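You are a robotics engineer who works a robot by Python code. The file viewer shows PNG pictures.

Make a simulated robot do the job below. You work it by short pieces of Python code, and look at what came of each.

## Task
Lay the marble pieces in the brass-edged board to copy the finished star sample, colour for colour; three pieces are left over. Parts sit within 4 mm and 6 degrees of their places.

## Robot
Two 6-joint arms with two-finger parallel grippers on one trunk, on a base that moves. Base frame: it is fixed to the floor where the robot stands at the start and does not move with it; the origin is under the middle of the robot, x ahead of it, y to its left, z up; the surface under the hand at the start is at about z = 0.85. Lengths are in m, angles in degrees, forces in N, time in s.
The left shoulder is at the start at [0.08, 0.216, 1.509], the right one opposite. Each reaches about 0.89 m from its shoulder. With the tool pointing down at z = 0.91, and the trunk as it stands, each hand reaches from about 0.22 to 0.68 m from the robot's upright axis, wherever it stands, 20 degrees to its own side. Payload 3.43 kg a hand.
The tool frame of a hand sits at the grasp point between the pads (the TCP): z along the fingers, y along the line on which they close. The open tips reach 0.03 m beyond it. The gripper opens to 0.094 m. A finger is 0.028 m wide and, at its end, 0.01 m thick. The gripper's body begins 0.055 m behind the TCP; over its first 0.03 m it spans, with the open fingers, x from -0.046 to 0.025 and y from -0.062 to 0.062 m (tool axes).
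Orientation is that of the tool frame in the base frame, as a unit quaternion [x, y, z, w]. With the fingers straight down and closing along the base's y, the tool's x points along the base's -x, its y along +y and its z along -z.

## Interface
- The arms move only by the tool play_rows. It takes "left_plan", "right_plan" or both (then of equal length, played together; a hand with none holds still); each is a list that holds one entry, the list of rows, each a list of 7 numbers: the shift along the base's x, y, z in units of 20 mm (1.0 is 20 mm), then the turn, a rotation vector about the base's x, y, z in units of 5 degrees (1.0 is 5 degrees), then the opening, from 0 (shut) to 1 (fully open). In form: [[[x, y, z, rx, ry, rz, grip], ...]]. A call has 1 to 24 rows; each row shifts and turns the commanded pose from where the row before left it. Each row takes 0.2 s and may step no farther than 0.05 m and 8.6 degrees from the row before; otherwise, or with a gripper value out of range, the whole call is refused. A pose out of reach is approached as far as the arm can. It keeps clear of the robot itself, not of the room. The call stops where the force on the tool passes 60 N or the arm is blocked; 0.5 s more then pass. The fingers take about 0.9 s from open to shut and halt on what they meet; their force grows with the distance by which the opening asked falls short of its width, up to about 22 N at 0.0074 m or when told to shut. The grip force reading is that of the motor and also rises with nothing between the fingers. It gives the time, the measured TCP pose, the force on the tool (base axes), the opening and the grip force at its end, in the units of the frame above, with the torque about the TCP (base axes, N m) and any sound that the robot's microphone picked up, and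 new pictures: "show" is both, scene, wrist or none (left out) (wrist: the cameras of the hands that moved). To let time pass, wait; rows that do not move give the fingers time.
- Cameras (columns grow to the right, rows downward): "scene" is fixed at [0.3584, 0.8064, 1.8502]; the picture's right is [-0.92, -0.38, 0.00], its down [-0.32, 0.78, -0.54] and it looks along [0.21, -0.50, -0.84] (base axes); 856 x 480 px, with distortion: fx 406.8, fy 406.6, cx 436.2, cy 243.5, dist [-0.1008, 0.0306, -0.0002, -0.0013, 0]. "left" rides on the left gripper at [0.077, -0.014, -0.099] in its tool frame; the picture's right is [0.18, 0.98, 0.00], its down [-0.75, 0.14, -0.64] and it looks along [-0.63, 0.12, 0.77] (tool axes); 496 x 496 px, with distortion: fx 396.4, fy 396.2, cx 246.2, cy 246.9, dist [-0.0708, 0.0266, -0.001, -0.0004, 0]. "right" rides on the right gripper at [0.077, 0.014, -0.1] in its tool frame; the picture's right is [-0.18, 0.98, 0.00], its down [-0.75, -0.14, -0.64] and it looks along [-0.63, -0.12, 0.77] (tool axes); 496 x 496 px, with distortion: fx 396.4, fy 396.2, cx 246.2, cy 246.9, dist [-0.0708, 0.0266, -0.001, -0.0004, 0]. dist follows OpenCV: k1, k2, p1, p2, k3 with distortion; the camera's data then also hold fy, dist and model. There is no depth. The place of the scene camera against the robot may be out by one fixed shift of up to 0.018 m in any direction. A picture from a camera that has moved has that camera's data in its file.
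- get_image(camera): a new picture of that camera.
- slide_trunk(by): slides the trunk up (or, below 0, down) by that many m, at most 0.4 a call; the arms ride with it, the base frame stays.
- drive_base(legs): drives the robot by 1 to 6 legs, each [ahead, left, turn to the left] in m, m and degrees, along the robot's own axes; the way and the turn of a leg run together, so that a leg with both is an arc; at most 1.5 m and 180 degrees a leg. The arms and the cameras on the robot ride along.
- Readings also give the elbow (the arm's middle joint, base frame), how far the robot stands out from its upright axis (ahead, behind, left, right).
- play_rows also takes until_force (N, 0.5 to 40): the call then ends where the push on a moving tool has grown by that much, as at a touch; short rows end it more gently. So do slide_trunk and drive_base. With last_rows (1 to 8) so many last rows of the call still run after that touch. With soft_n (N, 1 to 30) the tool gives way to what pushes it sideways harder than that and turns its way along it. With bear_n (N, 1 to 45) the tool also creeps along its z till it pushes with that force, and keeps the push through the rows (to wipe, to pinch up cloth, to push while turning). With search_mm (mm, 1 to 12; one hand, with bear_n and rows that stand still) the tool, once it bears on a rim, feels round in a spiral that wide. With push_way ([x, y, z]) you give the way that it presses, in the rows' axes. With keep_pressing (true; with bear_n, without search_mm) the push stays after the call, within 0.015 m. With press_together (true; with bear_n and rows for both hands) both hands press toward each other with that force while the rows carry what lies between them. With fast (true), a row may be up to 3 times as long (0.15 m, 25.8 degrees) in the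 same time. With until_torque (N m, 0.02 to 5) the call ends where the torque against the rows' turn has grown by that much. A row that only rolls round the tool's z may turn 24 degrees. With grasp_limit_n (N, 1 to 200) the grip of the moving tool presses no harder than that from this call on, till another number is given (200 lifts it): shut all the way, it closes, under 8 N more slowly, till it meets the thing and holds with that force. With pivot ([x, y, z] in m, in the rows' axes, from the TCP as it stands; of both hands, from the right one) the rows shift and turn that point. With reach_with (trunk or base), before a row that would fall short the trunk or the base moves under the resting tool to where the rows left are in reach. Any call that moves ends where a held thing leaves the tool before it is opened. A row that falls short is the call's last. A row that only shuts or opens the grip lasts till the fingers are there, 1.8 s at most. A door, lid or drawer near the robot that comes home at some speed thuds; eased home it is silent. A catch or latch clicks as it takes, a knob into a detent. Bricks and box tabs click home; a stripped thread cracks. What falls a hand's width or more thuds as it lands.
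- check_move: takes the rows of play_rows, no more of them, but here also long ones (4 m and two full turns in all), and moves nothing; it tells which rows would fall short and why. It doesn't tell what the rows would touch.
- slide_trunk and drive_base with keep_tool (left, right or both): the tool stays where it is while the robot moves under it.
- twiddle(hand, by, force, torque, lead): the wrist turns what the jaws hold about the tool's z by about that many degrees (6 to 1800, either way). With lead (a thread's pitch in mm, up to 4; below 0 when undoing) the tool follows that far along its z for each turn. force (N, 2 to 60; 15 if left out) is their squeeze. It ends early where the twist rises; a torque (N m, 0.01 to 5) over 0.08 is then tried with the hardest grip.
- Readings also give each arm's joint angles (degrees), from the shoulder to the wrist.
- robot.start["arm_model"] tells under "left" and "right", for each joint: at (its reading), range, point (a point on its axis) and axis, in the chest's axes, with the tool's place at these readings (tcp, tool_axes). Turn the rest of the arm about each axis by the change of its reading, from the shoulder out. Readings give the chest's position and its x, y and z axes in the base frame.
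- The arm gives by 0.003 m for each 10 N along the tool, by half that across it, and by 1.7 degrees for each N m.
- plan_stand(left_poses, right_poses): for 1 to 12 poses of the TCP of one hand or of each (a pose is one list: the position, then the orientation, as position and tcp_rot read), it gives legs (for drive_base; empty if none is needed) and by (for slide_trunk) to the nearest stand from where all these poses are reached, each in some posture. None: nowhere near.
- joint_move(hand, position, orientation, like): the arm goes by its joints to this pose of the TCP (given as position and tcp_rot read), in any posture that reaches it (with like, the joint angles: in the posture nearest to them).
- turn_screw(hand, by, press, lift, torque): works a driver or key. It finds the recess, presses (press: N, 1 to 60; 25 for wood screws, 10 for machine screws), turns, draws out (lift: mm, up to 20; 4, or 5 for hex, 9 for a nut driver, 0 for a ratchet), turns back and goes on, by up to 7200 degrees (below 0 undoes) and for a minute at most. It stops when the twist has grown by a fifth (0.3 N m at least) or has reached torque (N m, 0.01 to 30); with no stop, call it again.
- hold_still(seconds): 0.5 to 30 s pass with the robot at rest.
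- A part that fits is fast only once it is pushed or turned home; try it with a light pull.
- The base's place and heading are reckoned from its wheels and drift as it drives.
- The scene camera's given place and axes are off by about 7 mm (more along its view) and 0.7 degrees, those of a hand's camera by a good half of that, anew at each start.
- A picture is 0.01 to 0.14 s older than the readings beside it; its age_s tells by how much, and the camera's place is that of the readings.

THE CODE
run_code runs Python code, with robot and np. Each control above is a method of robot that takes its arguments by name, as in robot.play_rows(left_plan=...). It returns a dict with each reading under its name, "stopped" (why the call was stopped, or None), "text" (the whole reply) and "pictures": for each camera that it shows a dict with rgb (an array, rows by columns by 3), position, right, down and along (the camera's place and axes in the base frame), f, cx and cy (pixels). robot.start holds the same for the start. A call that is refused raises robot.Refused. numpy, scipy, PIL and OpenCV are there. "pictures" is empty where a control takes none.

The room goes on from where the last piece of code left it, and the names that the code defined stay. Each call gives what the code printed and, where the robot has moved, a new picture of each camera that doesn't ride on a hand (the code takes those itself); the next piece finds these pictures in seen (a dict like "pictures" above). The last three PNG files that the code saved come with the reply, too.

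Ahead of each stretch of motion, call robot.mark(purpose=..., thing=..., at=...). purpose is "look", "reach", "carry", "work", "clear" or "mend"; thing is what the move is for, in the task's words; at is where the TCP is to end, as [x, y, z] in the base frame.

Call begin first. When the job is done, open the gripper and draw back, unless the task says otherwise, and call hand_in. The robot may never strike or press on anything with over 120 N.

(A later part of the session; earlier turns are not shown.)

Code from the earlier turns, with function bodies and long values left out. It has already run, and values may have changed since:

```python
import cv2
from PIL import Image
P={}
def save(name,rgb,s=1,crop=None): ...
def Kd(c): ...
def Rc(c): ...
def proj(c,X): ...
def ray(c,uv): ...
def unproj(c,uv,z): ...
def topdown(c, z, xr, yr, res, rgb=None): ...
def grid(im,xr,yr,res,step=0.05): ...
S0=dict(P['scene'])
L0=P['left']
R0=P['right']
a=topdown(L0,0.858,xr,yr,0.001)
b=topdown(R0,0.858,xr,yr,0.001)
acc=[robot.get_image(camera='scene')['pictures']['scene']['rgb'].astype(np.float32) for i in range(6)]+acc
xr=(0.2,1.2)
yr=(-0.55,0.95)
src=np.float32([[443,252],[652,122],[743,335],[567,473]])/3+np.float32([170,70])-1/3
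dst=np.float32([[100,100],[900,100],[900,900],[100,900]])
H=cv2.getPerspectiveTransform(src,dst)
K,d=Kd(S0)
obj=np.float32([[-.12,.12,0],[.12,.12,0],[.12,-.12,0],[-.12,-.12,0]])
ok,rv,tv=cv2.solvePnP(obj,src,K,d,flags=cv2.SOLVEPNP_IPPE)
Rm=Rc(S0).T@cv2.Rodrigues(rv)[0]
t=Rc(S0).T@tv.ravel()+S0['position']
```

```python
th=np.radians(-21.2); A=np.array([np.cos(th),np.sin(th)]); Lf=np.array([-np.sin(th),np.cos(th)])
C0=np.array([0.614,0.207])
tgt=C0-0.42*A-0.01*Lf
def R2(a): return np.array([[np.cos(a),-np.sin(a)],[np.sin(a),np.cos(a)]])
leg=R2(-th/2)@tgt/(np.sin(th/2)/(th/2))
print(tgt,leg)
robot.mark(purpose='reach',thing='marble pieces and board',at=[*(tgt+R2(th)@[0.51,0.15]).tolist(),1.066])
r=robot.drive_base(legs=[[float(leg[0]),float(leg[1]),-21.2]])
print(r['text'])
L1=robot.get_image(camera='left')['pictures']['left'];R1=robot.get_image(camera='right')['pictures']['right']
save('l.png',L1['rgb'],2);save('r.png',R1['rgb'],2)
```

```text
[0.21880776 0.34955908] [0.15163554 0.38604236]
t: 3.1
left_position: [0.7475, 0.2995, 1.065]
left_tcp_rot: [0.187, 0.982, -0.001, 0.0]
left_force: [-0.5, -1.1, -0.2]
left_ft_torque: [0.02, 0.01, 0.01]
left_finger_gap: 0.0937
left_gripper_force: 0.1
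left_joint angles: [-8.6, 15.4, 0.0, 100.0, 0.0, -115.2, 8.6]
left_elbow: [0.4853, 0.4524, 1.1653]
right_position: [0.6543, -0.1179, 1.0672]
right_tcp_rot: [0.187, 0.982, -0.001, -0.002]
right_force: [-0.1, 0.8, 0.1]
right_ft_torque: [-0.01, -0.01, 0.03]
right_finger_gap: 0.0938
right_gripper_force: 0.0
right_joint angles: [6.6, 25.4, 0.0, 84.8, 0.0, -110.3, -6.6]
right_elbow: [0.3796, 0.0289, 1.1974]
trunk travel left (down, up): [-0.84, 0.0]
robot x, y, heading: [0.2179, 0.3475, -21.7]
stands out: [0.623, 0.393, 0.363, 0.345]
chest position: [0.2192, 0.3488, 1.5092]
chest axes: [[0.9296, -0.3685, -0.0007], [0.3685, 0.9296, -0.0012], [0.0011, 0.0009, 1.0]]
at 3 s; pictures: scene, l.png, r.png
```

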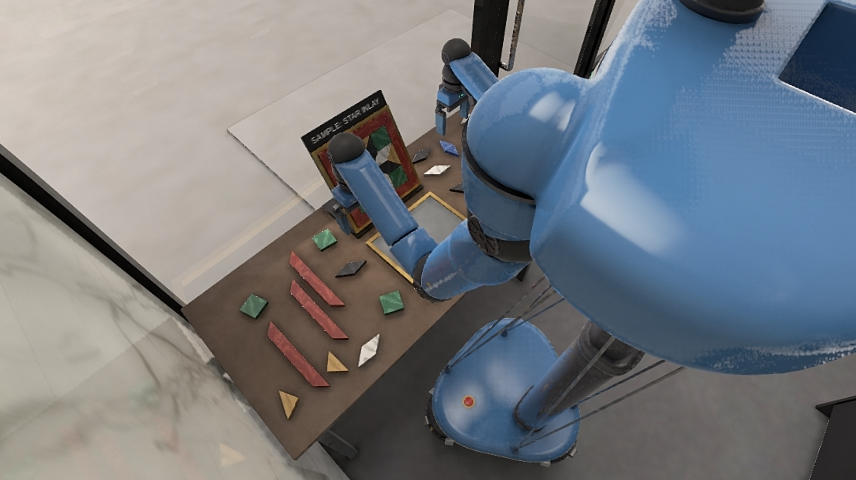

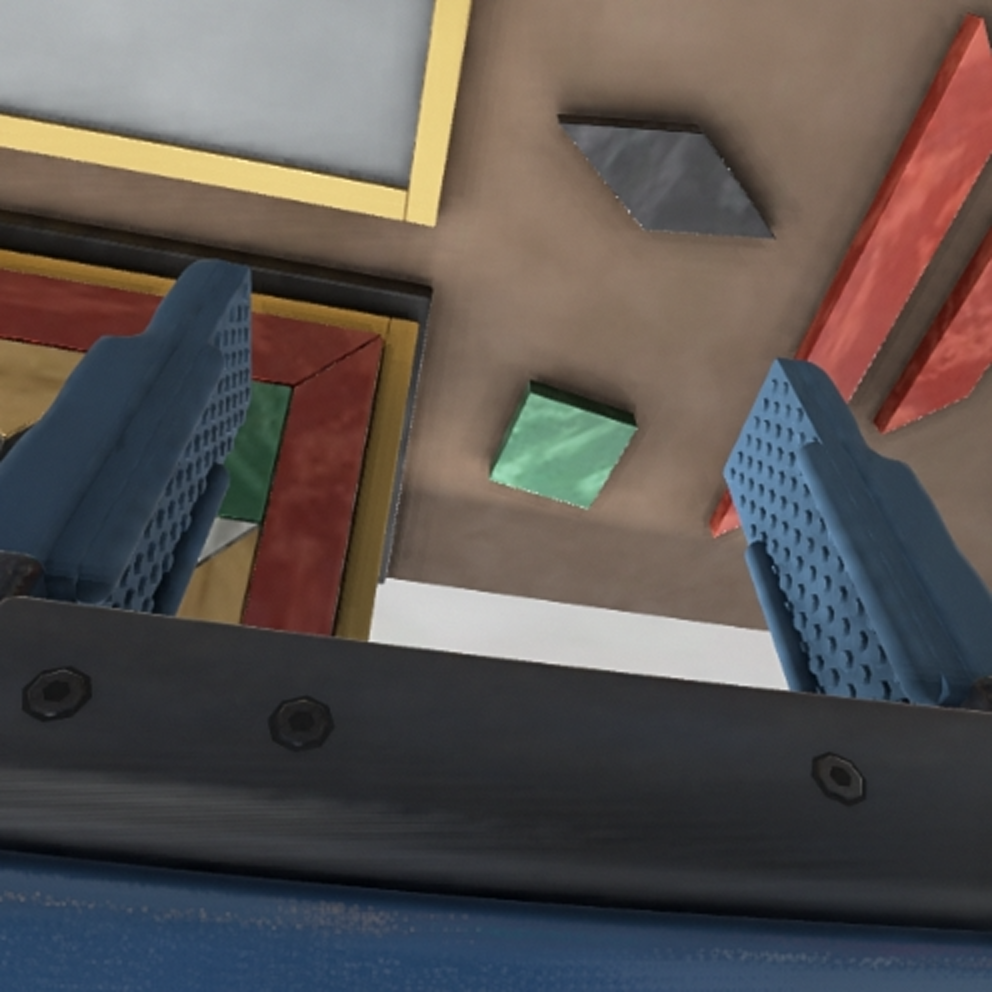

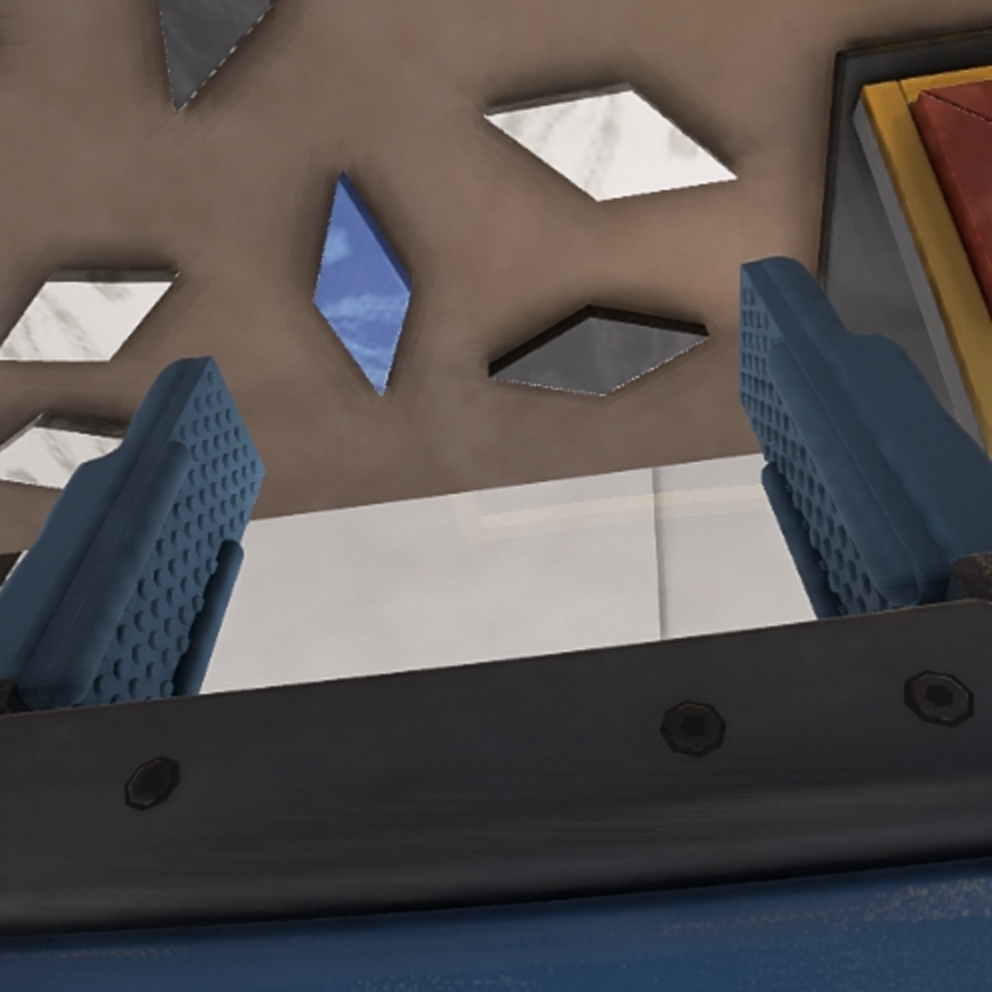

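```python
import os, pickle
print(os.cpu_count())
from scipy import ndimage as ndi
def grab(cam,n=3):
    ps=[robot.get_image(camera=cam)['pictures'][cam] for i in range(n)]
    c=dict(ps[-1]); c['f32']=np.mean([p['rgb'].astype(np.float32) for p in ps],0); c['rgb']=np.clip(c['f32']+.5,0,255).astype(np.uint8); c['cam']=cam
    c['spread']=float(np.ptp([p['position'] for p in ps],axis=0).max())
    return c
L1=grab('left',4);R1=grab('right',4)
print(L1['spread'],L1['position'],R1['position'])
save('l.png',L1['rgb'],8,(100,80,230,210))
save('r.png',L1['rgb'],8,(235,160,340,270))
save('s.png',R1['rgb'],7,(230,30,380,210))
```

```text
2
0.0 [0.6729 0.3145 1.1635] [ 0.5871 -0.0766  1.166 ]
at 3 s; pictures: l.png, r.png, s.png
```

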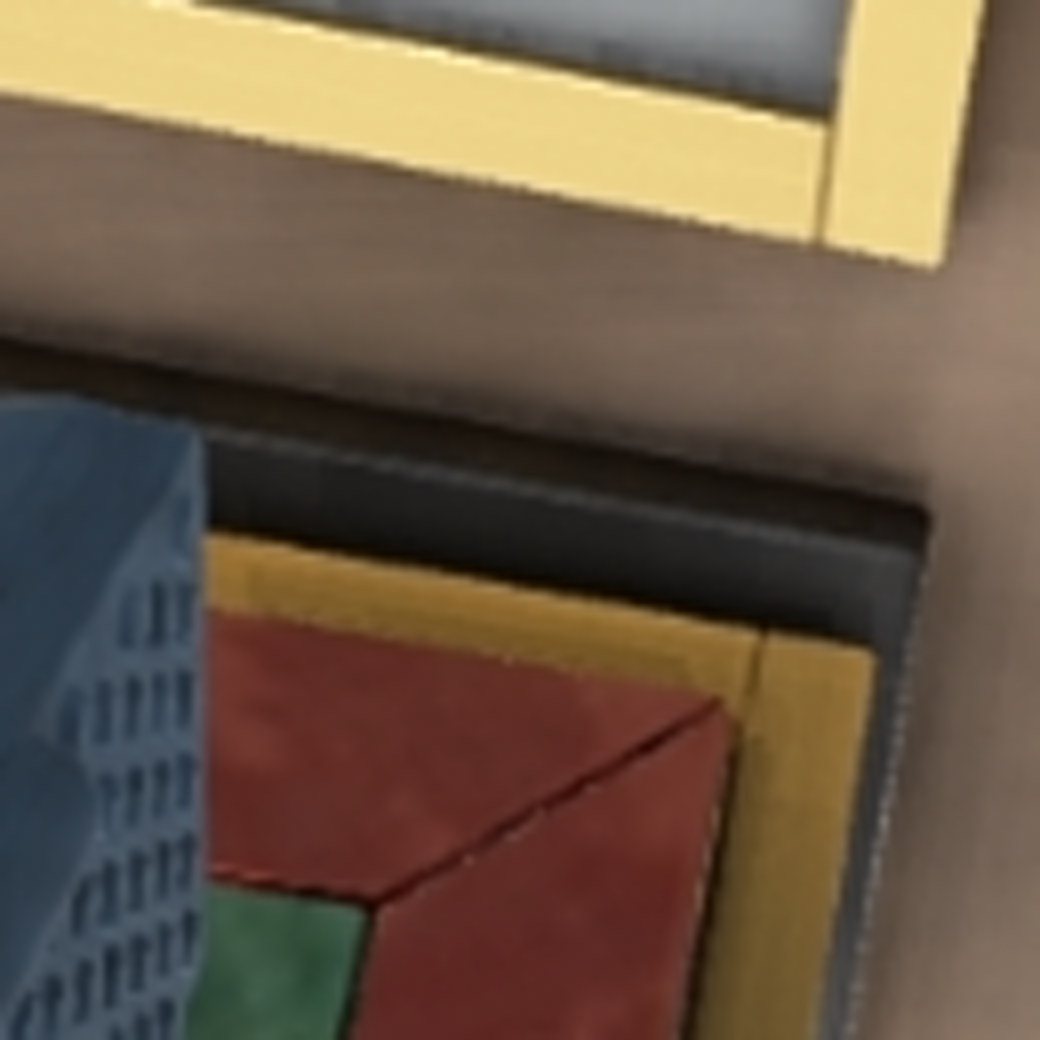

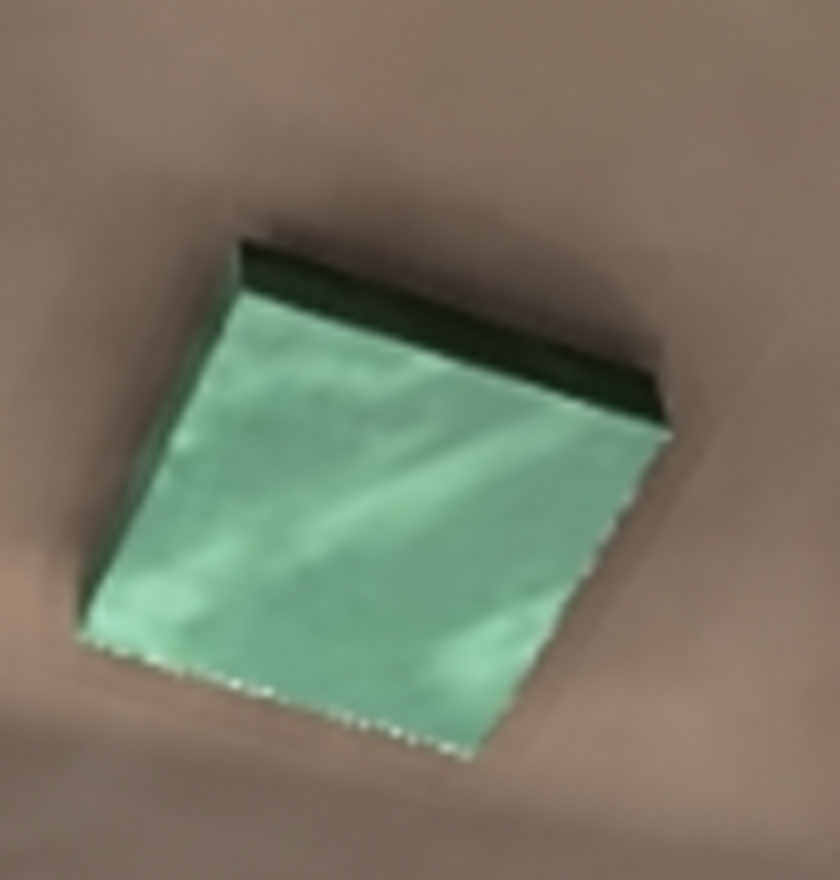

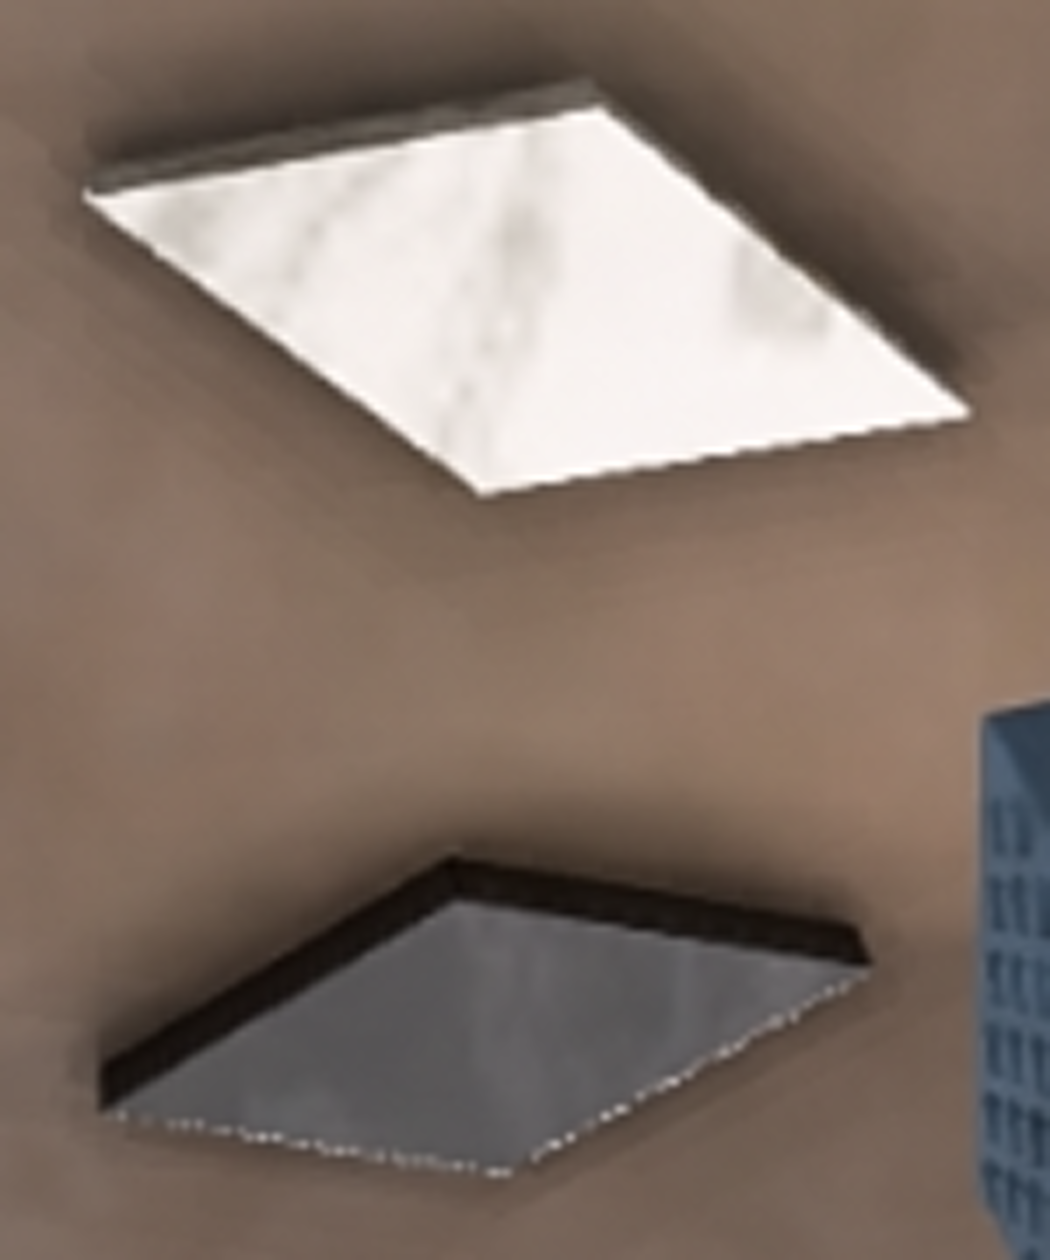

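```python
lib=r'''
import numpy as np, cv2, copy
from PIL import Image
from scipy import ndimage as ndi
from scipy.optimize import least_squares
from scipy.spatial.transform import Rotation as Rot
s8,c8=np.sin(np.pi/8),np.cos(np.pi/8)
def poly(k,SH):
    if k=='D':
        a,b=SH['Wd']/(2*s8),SH['Wd']/(2*c8); return np.array([[a,0],[0,b],[-a,0],[0,-b]])
    if k=='S':
        h=SH['Ws']/2; return np.array([[h,-h],[h,h],[-h,h],[-h,-h]])
    if k=='T':
        h=SH['Ht']; return np.array([[h,-h/2],[0,h/2],[-h,-h/2]])
    if k=='R':
        w,l=SH['Wr'],SH['Lr']/2; return np.array([[l,-w/2],[l-w,w/2],[-l+w,w/2],[-l,-w/2]])
def T6(p):
    T=np.eye(4); T[:3,:3]=Rot.from_rotvec(p[3:6]).as_matrix(); T[:3,3]=p[:3]; return T
def P6(T): return np.r_[T[:3,3],Rot.from_matrix(T[:3,:3]).as_rotvec()]
def Tz(x,y,z,a):
    T=np.eye(4); c,s=np.cos(a),np.sin(a); T[:2,:2]=[[c,-s],[s,c]]; T[:3,3]=x,y,z; return T
def yaw(T): return np.arctan2(T[1,0],T[0,0])
def wrap(a,p=2*np.pi): return (a+p/2)%p-p/2
def app(T,X): return np.asarray(X)@T[:3,:3].T+T[:3,3]
def inv(T):
    U=np.eye(4); U[:3,:3]=T[:3,:3].T; U[:3,3]=-T[:3,:3].T@T[:3,3]; return U
def camT(c):
    M=np.array([c['right'],c['down'],c['along']],float).T; u,_,v=np.linalg.svd(M)
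    T=np.eye(4); T[:3,:3]=u@v; T[:3,3]=c['position']; return T
def setT(c,T):
    c=dict(c); c['position']=T[:3,3].copy(); c['right'],c['down'],c['along']=T[:3,0].copy(),T[:3,1].copy(),T[:3,2].copy(); return c
def projc(c,Y):
    x=Y[...,0]/Y[...,2]; y=Y[...,1]/Y[...,2]; k1,k2,p1,p2,k3=c['dist']
    r2=x*x+y*y; g=1+k1*r2+k2*r2*r2
    uv=np.stack([c['f']*(x*g+2*p1*x*y+p2*(r2+2*x*x))+c['cx'],c['fy']*(y*g+p1*(r2+2*y*y)+2*p2*x*y)+c['cy']],-1)
    uv[(Y[...,2]<0.01)|(r2>3)]=-1e4
    return uv
def undist(c,uv):
    K=np.array([[c['f'],0,c['cx']],[0,c['fy'],c['cy']],[0,0,1.]])
    n=cv2.undistortPointsIter(np.asarray(uv,float).reshape(-1,1,2),K,np.array(c['dist'],float),None,None,(3,50,1e-9)).reshape(-1,2)
    return np.c_[n,np.ones(len(n))]
def segs(k,SH):
    """local edges: (n,2,3); origin on the top face (board: on the brass top)"""
    if k=='B':
        q=np.array([[1,-1],[1,1],[-1,1],[-1,-1.]]); out=[]
        for h,z in [(SH['Si'],0),(SH['So'],0),(SH['Si'],-SH['hb'])]:
            v=np.c_[q*h,np.full(4,z)]; out+=[[v[i],v[(i+1)%4]] for i in range(4)]
        return np.array(out)
    p=poly(k,SH); n=len(p); out=[]
    for z in [0,-SH['t']]:
        v=np.c_[p,np.full(n,z)]; out+=[[v[i],v[(i+1)%n]] for i in range(n)]
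    return np.array(out)
def hidden(Xc,k,Tc,SH,grow=0.0):
    """points (camera frame) hidden by prism k at pose Tc (camera frame)"""
    Ti=inv(Tc); X=app(Ti,Xc); o=Ti[:3,3]; p=poly(k,SH); e=np.roll(p,-1,0)-p
    n=np.c_[e[:,1],-e[:,0]]; n/=np.linalg.norm(n,axis=1)[:,None]
    N=np.r_[np.c_[n,np.zeros(len(n))],[[0,0,1],[0,0,-1]]]; d=np.r_[(n*p).sum(1)+grow,0,SH['t']]
    a=X@N.T-d; b=(o-X)@N.T
    with np.errstate(all='ignore'): t=-a/b
    lo=np.where(b<0,t,-1e9).max(1); hi=np.where(b>0,t,1e9).min(1)
    return (np.maximum(lo,0.004)<np.minimum(hi,1))
def freemask(c):
    if 'mask' in c: return c['mask']
    im=cv2.GaussianBlur(c['rgb'].astype(np.float32),(0,0),0.8); r,g,b=im[...,0],im[...,1],im[...,2]
    H,W=r.shape; m=np.zeros((H,W),np.uint8)
    if c['cam']!='scene':
        m=((b>r*1.25+4)&(b>g*1.08)).astype(np.uint8)
        m=cv2.morphologyEx(m,cv2.MORPH_OPEN,np.ones((3,3),np.uint8))
        pl=np.array([[0,272],[25,272],[30,298],[250,326],[470,352],[478,336],[496,336],[496,496],[0,496]])
        if c['cam']=='right': pl[:,0]=496-pl[:,0]
        cv2.fillPoly(m,[pl],1)
        m=cv2.dilate(m,cv2.getStructuringElement(cv2.MORPH_ELLIPSE,(7,7)))
    m[:3]=1;m[-3:]=1;m[:,:3]=1;m[:,-3:]=1
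    c['mask']=m==0; return c['mask']
def samp(im,uv):
    uv=uv.astype(np.float64); return np.stack([ndi.map_coordinates(im[...,j],[uv[...,1],uv[...,0]],order=1,mode='nearest') for j in range(3)],-1)
def spl(c):
    if 'up' not in c: c['up']=cv2.resize(c.get('f32',c['rgb']).astype(np.float32),None,fx=3,fy=3,interpolation=cv2.INTER_CUBIC)
    return c['up']
def points(c,k,Tc,SH,occ=(),step=4,bottom=True,skip=()):
    """visible sample points of the model's edges: edge index, pixel, pixel normal"""
    S=segs(k,SH); o=inv(Tc)[:3,3]; n=4 if k=='B' else len(S)//2; M=freemask(c); E=[];U=[];Nn=[]
    for i,(a,b) in enumerate(S):
        if i in skip: continue
        e=b-a; L=np.linalg.norm(e); nr=np.array([e[1],-e[0],0])/L; facing=nr@(o-a)
        low=(i>=8) if k=='B' else i>=n
        if low and (not bottom or (facing if k!='B' else -facing)<=0): continue
        m=min(0.004,L/4); ts=np.linspace(m/L,1-m/L,200); X=a+ts[:,None]*e; Xc=app(Tc,X); uv=projc(c,Xc)
        ok=(uv>3).all(1)&(uv[:,0]<M.shape[1]-4)&(uv[:,1]<M.shape[0]-4)
        if ok.sum()<3: continue
        X,Xc,uv=X[ok],Xc[ok],uv[ok]
        s=np.r_[0,np.cumsum(np.linalg.norm(np.diff(uv,axis=0),axis=1))]
        j=np.unique(np.searchsorted(s,np.arange(0,s[-1],step))); X,Xc,uv=X[j],Xc[j],uv[j]
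        if len(j)==0: continue
        tg=projc(c,app(Tc,X+e/L*1e-4))-uv; tg/=np.linalg.norm(tg,axis=1)[:,None]; nn=np.c_[tg[:,1],-tg[:,0]]
        sg=np.sign(((projc(c,app(Tc,X+nr*1e-4))-uv)*nn).sum(1)); nn*=sg[:,None]
        ok=M[uv[:,1].round().astype(int),uv[:,0].round().astype(int)]
        if low: ok&=np.abs(((projc(c,app(Tc,X*[1,1,0]))-uv)*nn).sum(1))>3.5
        for (k2,T2,g) in occ: ok&=~hidden(Xc,k2,T2,SH,g)
        E+=[i]*int(ok.sum()); U.append(uv[ok]); Nn.append(nn[ok])
    if not E: return np.zeros(0,int),np.zeros((0,2)),np.zeros((0,2))
    return np.array(E),np.concatenate(U),np.concatenate(Nn)
def measure(c,k,Tc,SH,occ=(),R=3,step=4,bottom=True,minG=5,skip=()):
    E,U,N=points(c,k,Tc,SH,occ,step,bottom,skip)
    if len(E)==0: return E,np.zeros((0,3)),U
    ss=np.arange(-R-2,R+2.01,0.2); tg=np.c_[-N[:,1],N[:,0]]; im=spl(c); pr=0
    for o in (-1.6,-.8,0,.8,1.6): pr=pr+samp(im,(U[:,None]+o*tg[:,None]+ss[None,:,None]*N[:,None])*3+1)/5
    g=np.linalg.norm(ndi.gaussian_filter1d(pr,2.0,axis=1,order=1,mode='nearest'),axis=2)*5
    pk=np.zeros_like(g,bool); pk[:,1:-1]=(g[:,1:-1]>=g[:,:-2])&(g[:,1:-1]>g[:,2:]); pk&=(np.abs(ss)<=R)[None]&(g>minG)
    sc=np.where(pk,np.sqrt(g)*np.exp(-.5*(ss/(0.6*R))**2),0); j=sc.argmax(1); r=np.arange(len(j)); ok=sc[r,j]>0; j=np.clip(j,1,len(ss)-2)
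    a,b,d=g[r,j-1],g[r,j],g[r,j+1]; off=ss[j]+0.2*0.5*(a-d)/np.where(a-2*b+d==0,-1,a-2*b+d)
    V=U+off[:,None]*N
    if not ok.any(): return E[ok],np.zeros((0,3)),V[ok]
    return E[ok],undist(c,V[ok]),V[ok]
def resid(c,k,Tc,SH,E,rays):
    S=app(Tc,segs(k,SH)); n=np.cross(S[:,0],S[:,1]); n/=np.linalg.norm(n[:,:2],axis=1)[:,None]
    return (n[E]*rays).sum(1)*c['f']
def coarse(c,k,Tcw,pose,SH,rng=0.012,da=8,occ=(),sig=1.2):
    """grid search of x,y,yaw; Tcw: world->camera"""
    key='gr%g'%sig
    if key not in c:
        im=c.get('f32',c['rgb']).astype(np.float32)
        c[key]=(ndi.gaussian_filter(im,(sig,sig,0),order=(0,1,0)),ndi.gaussian_filter(im,(sig,sig,0),order=(1,0,0)))
    gx,gy=c[key]; M=freemask(c); x,y,z,a=pose; best=(-1,pose)
    for da_ in np.radians(np.arange(-da,da+.01,0.5 if k in 'RB' else 1.5)):
        T=Tz(x,y,z,a+da_); S=segs(k,SH); o=inv(Tcw@T)[:3,3]; n=8 if k=='B' else len(S)//2; X=[];D=[]
        for i,(p,q) in enumerate(S):
            e=q-p
            if i>=n and (k=='B' or np.array([e[1],-e[0],0])@(o-p)<=0): continue
            m=max(4,int(np.linalg.norm(e)/0.008)); X.append(p+np.linspace(.1,.9,m)[:,None]*e); D.append(np.tile(e/np.linalg.norm(e),(m,1)))
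        X=app(T,np.concatenate(X)); D=np.concatenate(D)@T[:3,:3].T
        tg=projc(c,app(Tcw,X+1e-4*D))-projc(c,app(Tcw,X)); tg/=np.linalg.norm(tg,axis=1)[:,None]+1e-12
        g=np.arange(-rng,rng+1e-6,0.0007); G=np.stack(np.meshgrid(g,g,[0]),-1).reshape(-1,3)
        uv=projc(c,app(Tcw,X[None]+G[:,None])).round().astype(int); u=uv[...,0].clip(0,M.shape[1]-1); v=uv[...,1].clip(0,M.shape[0]-1)
        s=np.linalg.norm(gx[v,u]*tg[None,:,1,None]-gy[v,u]*tg[None,:,0,None],axis=2)
        s=(np.sqrt(s)*M[v,u]).sum(1); j=s.argmax()
        if s[j]>best[0]: best=(s[j],np.array([x+G[j,0],y+G[j,1],z,a+da_]))
    return best[1]
def draw(c,items,SH,s=2,pts=()):
    im=cv2.resize(c['rgb'],None,fx=s,fy=s,interpolation=cv2.INTER_CUBIC)
    for it in items:
        k,Tc=it[:2]; col=it[2] if len(it)>2 else (255,0,255); S=segs(k,SH)
        for a,b in S[:8 if k=='B' else len(S)//2]:
            uv=projc(c,app(Tc,a+np.linspace(0,1,20)[:,None]*(b-a))); uv=uv[(uv>-300).all(1)]
            if len(uv)>1: cv2.polylines(im,[np.round(((uv+.5)*s-.5)*16).astype(np.int32)],False,col,1,cv2.LINE_AA,4)
    for V in pts:
        for p in V: cv2.circle(im,tuple(int(q) for q in np.round(((p+.5)*s-.5)*16)),20,(0,255,0),-1,cv2.LINE_AA,4)
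    return im
'''
open('lib.py','w').write(lib); exec(lib)
SH=dict(Wd=0.0370,Ws=0.0525,Ht=0.0365,Wr=0.0295,Lr=0.238,t=0.010,Si=0.1205,So=0.1345,hb=0.005)
S0['cam']='scene';L0['cam']='left';R0['cam']='right'
d2=np.radians
def td(px,py): return (1.2-py/1000,0.95-px/1000)
# name: kind, x,y (scene map), yaw
init=dict(G1=('S',*td(364,216),0),G2=('S',*td(624,287),-30),G3=('S',*td(518,558),47),
 Ra=('R',*td(291,397),-20),Rb=('R',*td(417,383),-21),Rc=('R',*td(494,329),-21.5),Rd=('R',*td(1278,733),-18),
 Y1=('T',*td(193,449),140),Y2=('T',*td(309,500),-20),Y3=('T',*td(919,680),60),
 W1=('D',*td(378,561),85),B1=('D',*td(567,407),54),B2=('D',*td(1044,413),77),W2=('D',*td(1006,489),46),BL=('D',*td(1115,489),-28),B4=('D',*td(1003,738),68))
SC={}
Tcw=inv(camT(S0))
for n,(k,x,y,a) in init.items():
    if k=='T': a={'Y1':-41,'Y2':-20,'Y3':60}[n]
    best=None
    p=coarse(S0,k,Tcw,(x,y,0.86,d2(a)),SH,rng=0.008,da=3 if k=='R' else 12,sig=0.8); SC[n]=(k,p)
    print(n,p[:2].round(4),np.degrees(p[3]).round(1))
pb=coarse(S0,'B',Tcw,(0.618,0.215,0.86,d2(-21.3)),SH,rng=0.006,da=1.5,sig=0.8); print(pb,np.degrees(pb[3]))
im=draw(S0,[(k,Tcw@Tz(*p)) for k,p in SC.values()]+[('B',Tcw@Tz(*pb))],SH,4)
Image.fromarray(im[400:1750,850:2350]).save('s.png')
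```

```text
G1 [0.983  0.5864] -4.5
G2 [0.9127 0.3264] -30.0
G3 [0.6431 0.4296] 42.5
Ra [0.8041 0.6601] -20.5
Rb [0.8181 0.5341] -21.0
Rc [0.87   0.4557] -21.5
Rd [ 0.4653 -0.3255] -18.0
Y1 [0.7528 0.7637] -48.5
Y2 [0.7039 0.6414] -29.0
Y3 [0.519  0.0286] 54.0
W1 [0.6387 0.5703] 83.5
B1 [0.7934 0.3834] 52.5
B2 [ 0.7881 -0.095 ] 75.5
W2 [ 0.7121 -0.0528] 49.0
BL [ 0.7121 -0.1646] -26.5
B4 [ 0.4631 -0.0547] 69.5
[ 0.619       0.2146      0.86       -0.37175513] -21.3
at 3 s; pictures: s.png
```

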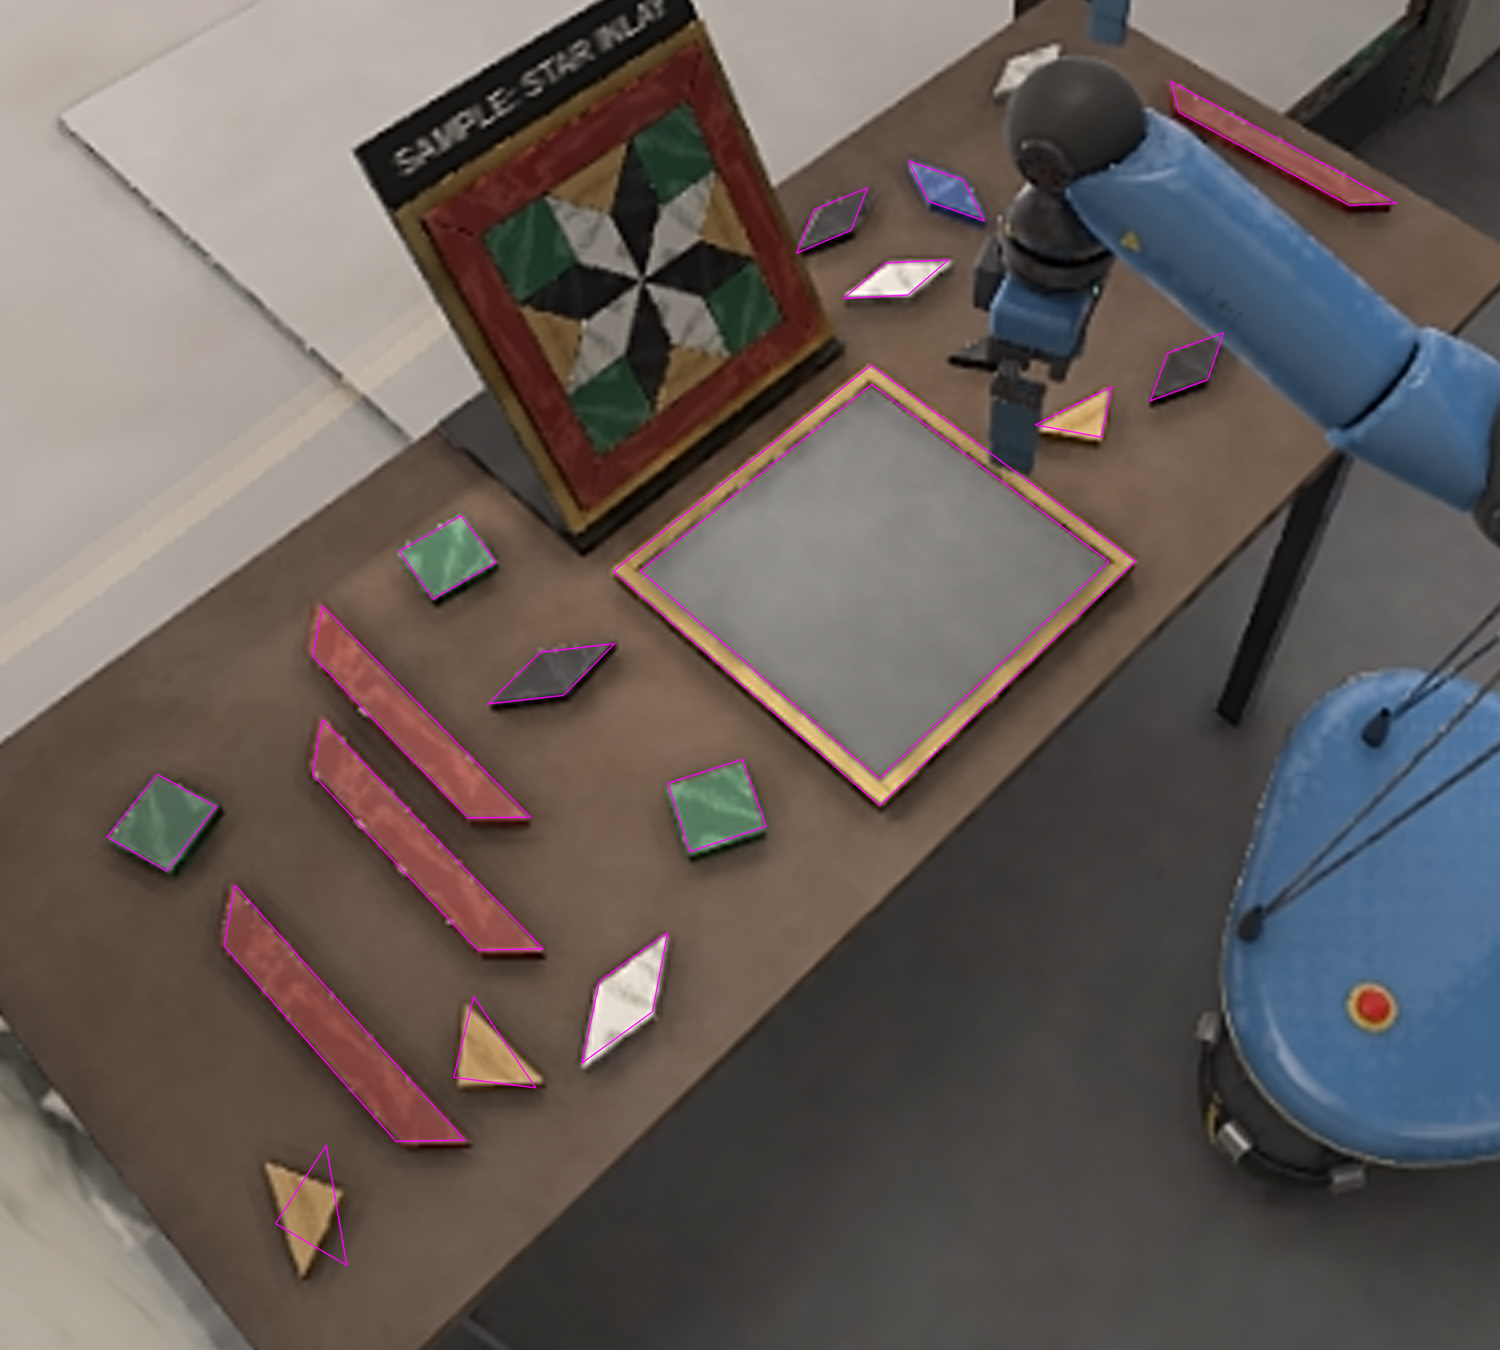

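```python
lib2=r'''
def T6(p):
    T=np.eye(4); T[:3,:3]=cv2.Rodrigues(np.asarray(p[3:6],float))[0]; T[:3,3]=p[:3]; return T
def compress(c,E,rays,minn=3):
    e2=[];r2=[];w=[];f=c['f']
    for e in np.unique(E):
        p=rays[E==e][:,:2]*f; n0=len(p)
        if n0<minn: continue
        best=None
        idx=np.unique(np.linspace(0,n0-1,min(n0,9)).astype(int))
        for i in idx:
            for j in idx[idx>i]:
                t=p[j]-p[i]; t/=np.linalg.norm(t)+1e-12; d=np.abs((p-p[i])@[t[1],-t[0]]); s=np.minimum(d,0.6).sum()
                if best is None or s<best[0]: best=(s,d<0.6)
        k=best[1]
        if k.sum()<max(minn,0.5*n0): continue
        p=p[k]; m=p.mean(0); u,s,v=np.linalg.svd(p-m,full_matrices=False); n=len(p); sd=max(0.2,s[1]/np.sqrt(max(n-2,1)))
        for sg in(-1,1): e2.append(e); r2.append(np.r_[(m+sg*v[0]*s[0]/np.sqrt(n))/f,1]); w.append(1/np.sqrt(sd*sd*4/n+0.17**2))
    return np.array(e2,int),np.array(r2).reshape(-1,3),np.array(w)
def solve(par,fac,free,it=6,cov=False):
    """par: name->array; fac: (fn(par),names,robust)"""
    off={};N=0
    for n in free: off[n]=N;N+=len(par[n])
    for _ in range(it):
        H=np.zeros((N,N));g=np.zeros(N);cost=0
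        for fn,names,rob in fac:
            ns=[n for n in names if n in off]
            if not ns: continue
            r=fn(par); J=[];ix=[]
            for n in ns:
                for j in range(len(par[n])):
                    o=par[n][j]; par[n][j]=o+1e-6; J.append((fn(par)-r)/1e-6); par[n][j]=o; ix.append(off[n]+j)
            J=np.array(J).T; w=1/(1+(r/rob)**2) if rob else np.ones(len(r))
            H[np.ix_(ix,ix)]+=J.T@(J*w[:,None]); g[ix]+=J.T@(w*r); cost+=(w*r*r).sum()
        H+=np.eye(N)*1e1; dx=-np.linalg.solve(H,g)
        for n in off: par[n]+=dx[off[n]:off[n]+len(par[n])]
        if np.abs(dx).max()<5e-6: break
    if cov:
        Cv=np.linalg.inv(H); sd=np.sqrt(np.diag(Cv)); return cost,{n:sd[off[n]:off[n]+len(par[n])] for n in off}
    return cost
def prior(n,mu,sg,rob=0):
    mu=np.array(mu,float); sg=np.array(sg,float); return (lambda p:(p[n]-mu)/sg,[n],rob)
'''
open('lib2.py','w').write(lib2); exec(lib2)
SHK=['Wd','Ws','Ht','Wr','Lr','t','Si','So','hb']
SHN=dict(D=['Wd','t'],S=['Ws','t'],T=['Ht','t'],R=['Wr','Lr','t'],B=['Si','So','hb'])
par={k:np.array([SH[k]]) for k in SHK}
par.update(zt=np.array([0.85]),zf=np.array([0.855]),he_left=np.zeros(6),he_right=np.zeros(6),he_scene=np.zeros(6),ep0=np.zeros(3))
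def sh(p): return {k:p[k][0] for k in SHK}
KIND={};LEVEL={};IM={}
def addobj(n,k,x,y,a,level='zt'): KIND[n]=k;LEVEL[n]=level;par['o_'+n]=np.array([x,y,a],float)
def objT(n,p=None):
    p=p or par; x,y,a=p['o_'+n]
    return Tz(x,y,p['zf'][0]+p['hb'][0] if n=='board' else p[LEVEL[n]][0]+p['t'][0],a)
def addimg(n,c,ep=None):
    IM[n]=dict(c=c,T0=camT(c),ep=ep,obs={}); par['i_'+n]=np.zeros(6)
def imT(n,p=None):
    p=p or par; I=IM[n]; T=I['T0']@T6(p['he_'+I['c']['cam']])
    if I['c']['cam']!='scene':
        D=T6(p['i_'+n]); T=T.copy(); T[:3,:3]=D[:3,:3]@T[:3,:3]; T[:3,3]+=D[:3,3]
    if I['ep']: e=p[I['ep']]; T=Tz(e[0],e[1],0,e[2])@T
    return T
def observe(n,o,R=3,occ=(),**kw):
    c=IM[n]['c']; W=inv(imT(n)); E,ry,V=measure(c,KIND[o],W@objT(o),sh(par),R=R,occ=occ,**kw)
    ob=compress(c,E,ry)
    if len(ob[0]): IM[n]['obs'][o]=ob+(V,)
    else: IM[n]['obs'].pop(o,None)
def obsfac(n,o):
    I=IM[n]; c=I['c']; E,ry,w=I['obs'][o][:3]; k=KIND[o]
    if c['cam']=='scene': w=w*0.6
    names=['o_'+o,'he_'+c['cam'],'i_'+n,'zf' if o=='board' else LEVEL[o]]+SHN[k]+([I['ep']] if I['ep'] else [])
    return (lambda p:resid(c,k,inv(imT(n,p))@objT(o,p),sh(p),E,ry)*w,names,2.5)
SIGI=[0.0007]*3+[0.002]*3
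def allfac():
    F=[obsfac(n,o) for n in IM for o in IM[n]['obs']]+[prior('i_'+n,np.zeros(6),SIGI) for n in IM]
    F+=[prior('he_left',np.zeros(6),[.0025]*3+[.005]*3),prior('he_right',np.zeros(6),[.0025]*3+[.005]*3),prior('he_scene',np.zeros(6),[.012]*3+[.012]*3),prior('ep0',np.zeros(3),[.006,.006,.01]),prior('zt',[.85],[.01]),(lambda p:(p['zf']-p['zt']-0.005)/0.004,['zf','zt'],0)]
    F+=[prior(k,[SH[k]],[.003]) for k in SHK]
    return F+EXTRA
EXTRA=[]
def show(n,fn,s=2):
    I=IM[n];W=inv(imT(n)); Image.fromarray(draw(I['c'],[(KIND[o],W@objT(o)) for o in I['obs']],sh(par),s,[v[3] for v in I['obs'].values()])).save(fn)
Tcw=inv(camT(S0))
SC['Y1']=('T',coarse(S0,'T',Tcw,(0.755,0.76,0.86,d2(139)),SH,rng=0.01,da=15,sig=0.8))
SC['Y2']=('T',coarse(S0,'T',Tcw,(0.70,0.638,0.86,d2(-20)),SH,rng=0.004,da=12,sig=0.8))
for n,(k,p) in SC.items(): addobj(n,k,p[0],p[1],p[3])
addobj('board','B',pb[0],pb[1],pb[3])
addimg('S0',S0);addimg('L0',L0,'ep0');addimg('R0',R0,'ep0');addimg('L1',L1);addimg('R1',R1)
for o in KIND: observe('S0',o,R=1.5,step=3,bottom=False)
def find(n,o,guess=None,rng=0.015,da=6):
    T=objT(o); g=guess if guess is not None else (T[0,3],T[1,3],yaw(T))
    p=coarse(IM[n]['c'],KIND[o],inv(imT(n)),(g[0],g[1],T[2,3],g[2]),sh(par),rng=rng,da=da)
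    old=par['o_'+o].copy(); par['o_'+o]=np.array([p[0],p[1],p[3]]); observe(n,o); q=par['o_'+o].copy(); par['o_'+o]=old
    print(n,o,'shift mm',((q-old)[:2]*1000).round(1),'deg',np.degrees(q[2]-old[2]).round(1),len(IM[n]['obs'].get(o,[[]])[0]))
    return q
for o in ['board','G2','B1','Rc','Rb']: find('L1',o,da=1.5 if o in('board','Rc','Rb') else 6)
for o in ['W2','B2','BL']: find('R1',o,rng=0.035)
for o in ['board']: find('L0',o,da=1.5)
show('L1','l.png');show('R1','r.png');show('L0','s.png')
```

```text
L1 board shift mm [-4.5 -4.5] deg -1.5 8
L1 G2 shift mm [ -3.1 -15. ] deg -1.5 8
L1 B1 shift mm [ -6.6 -15. ] deg 0.0 8
L1 Rc shift mm [-15. -15.] deg -1.0 6
L1 Rb shift mm [-12.2 -15. ] deg -1.5 4
R1 W2 shift mm [-25.9 -32.9] deg -3.0 10
R1 B2 shift mm [-25.9 -35. ] deg -6.0 12
R1 BL shift mm [-16.8  32.2] deg 6.0 2
L0 board shift mm [-3.8 -5.9] deg -1.0 14
at 3 s; pictures: l.png, r.png, s.png
```

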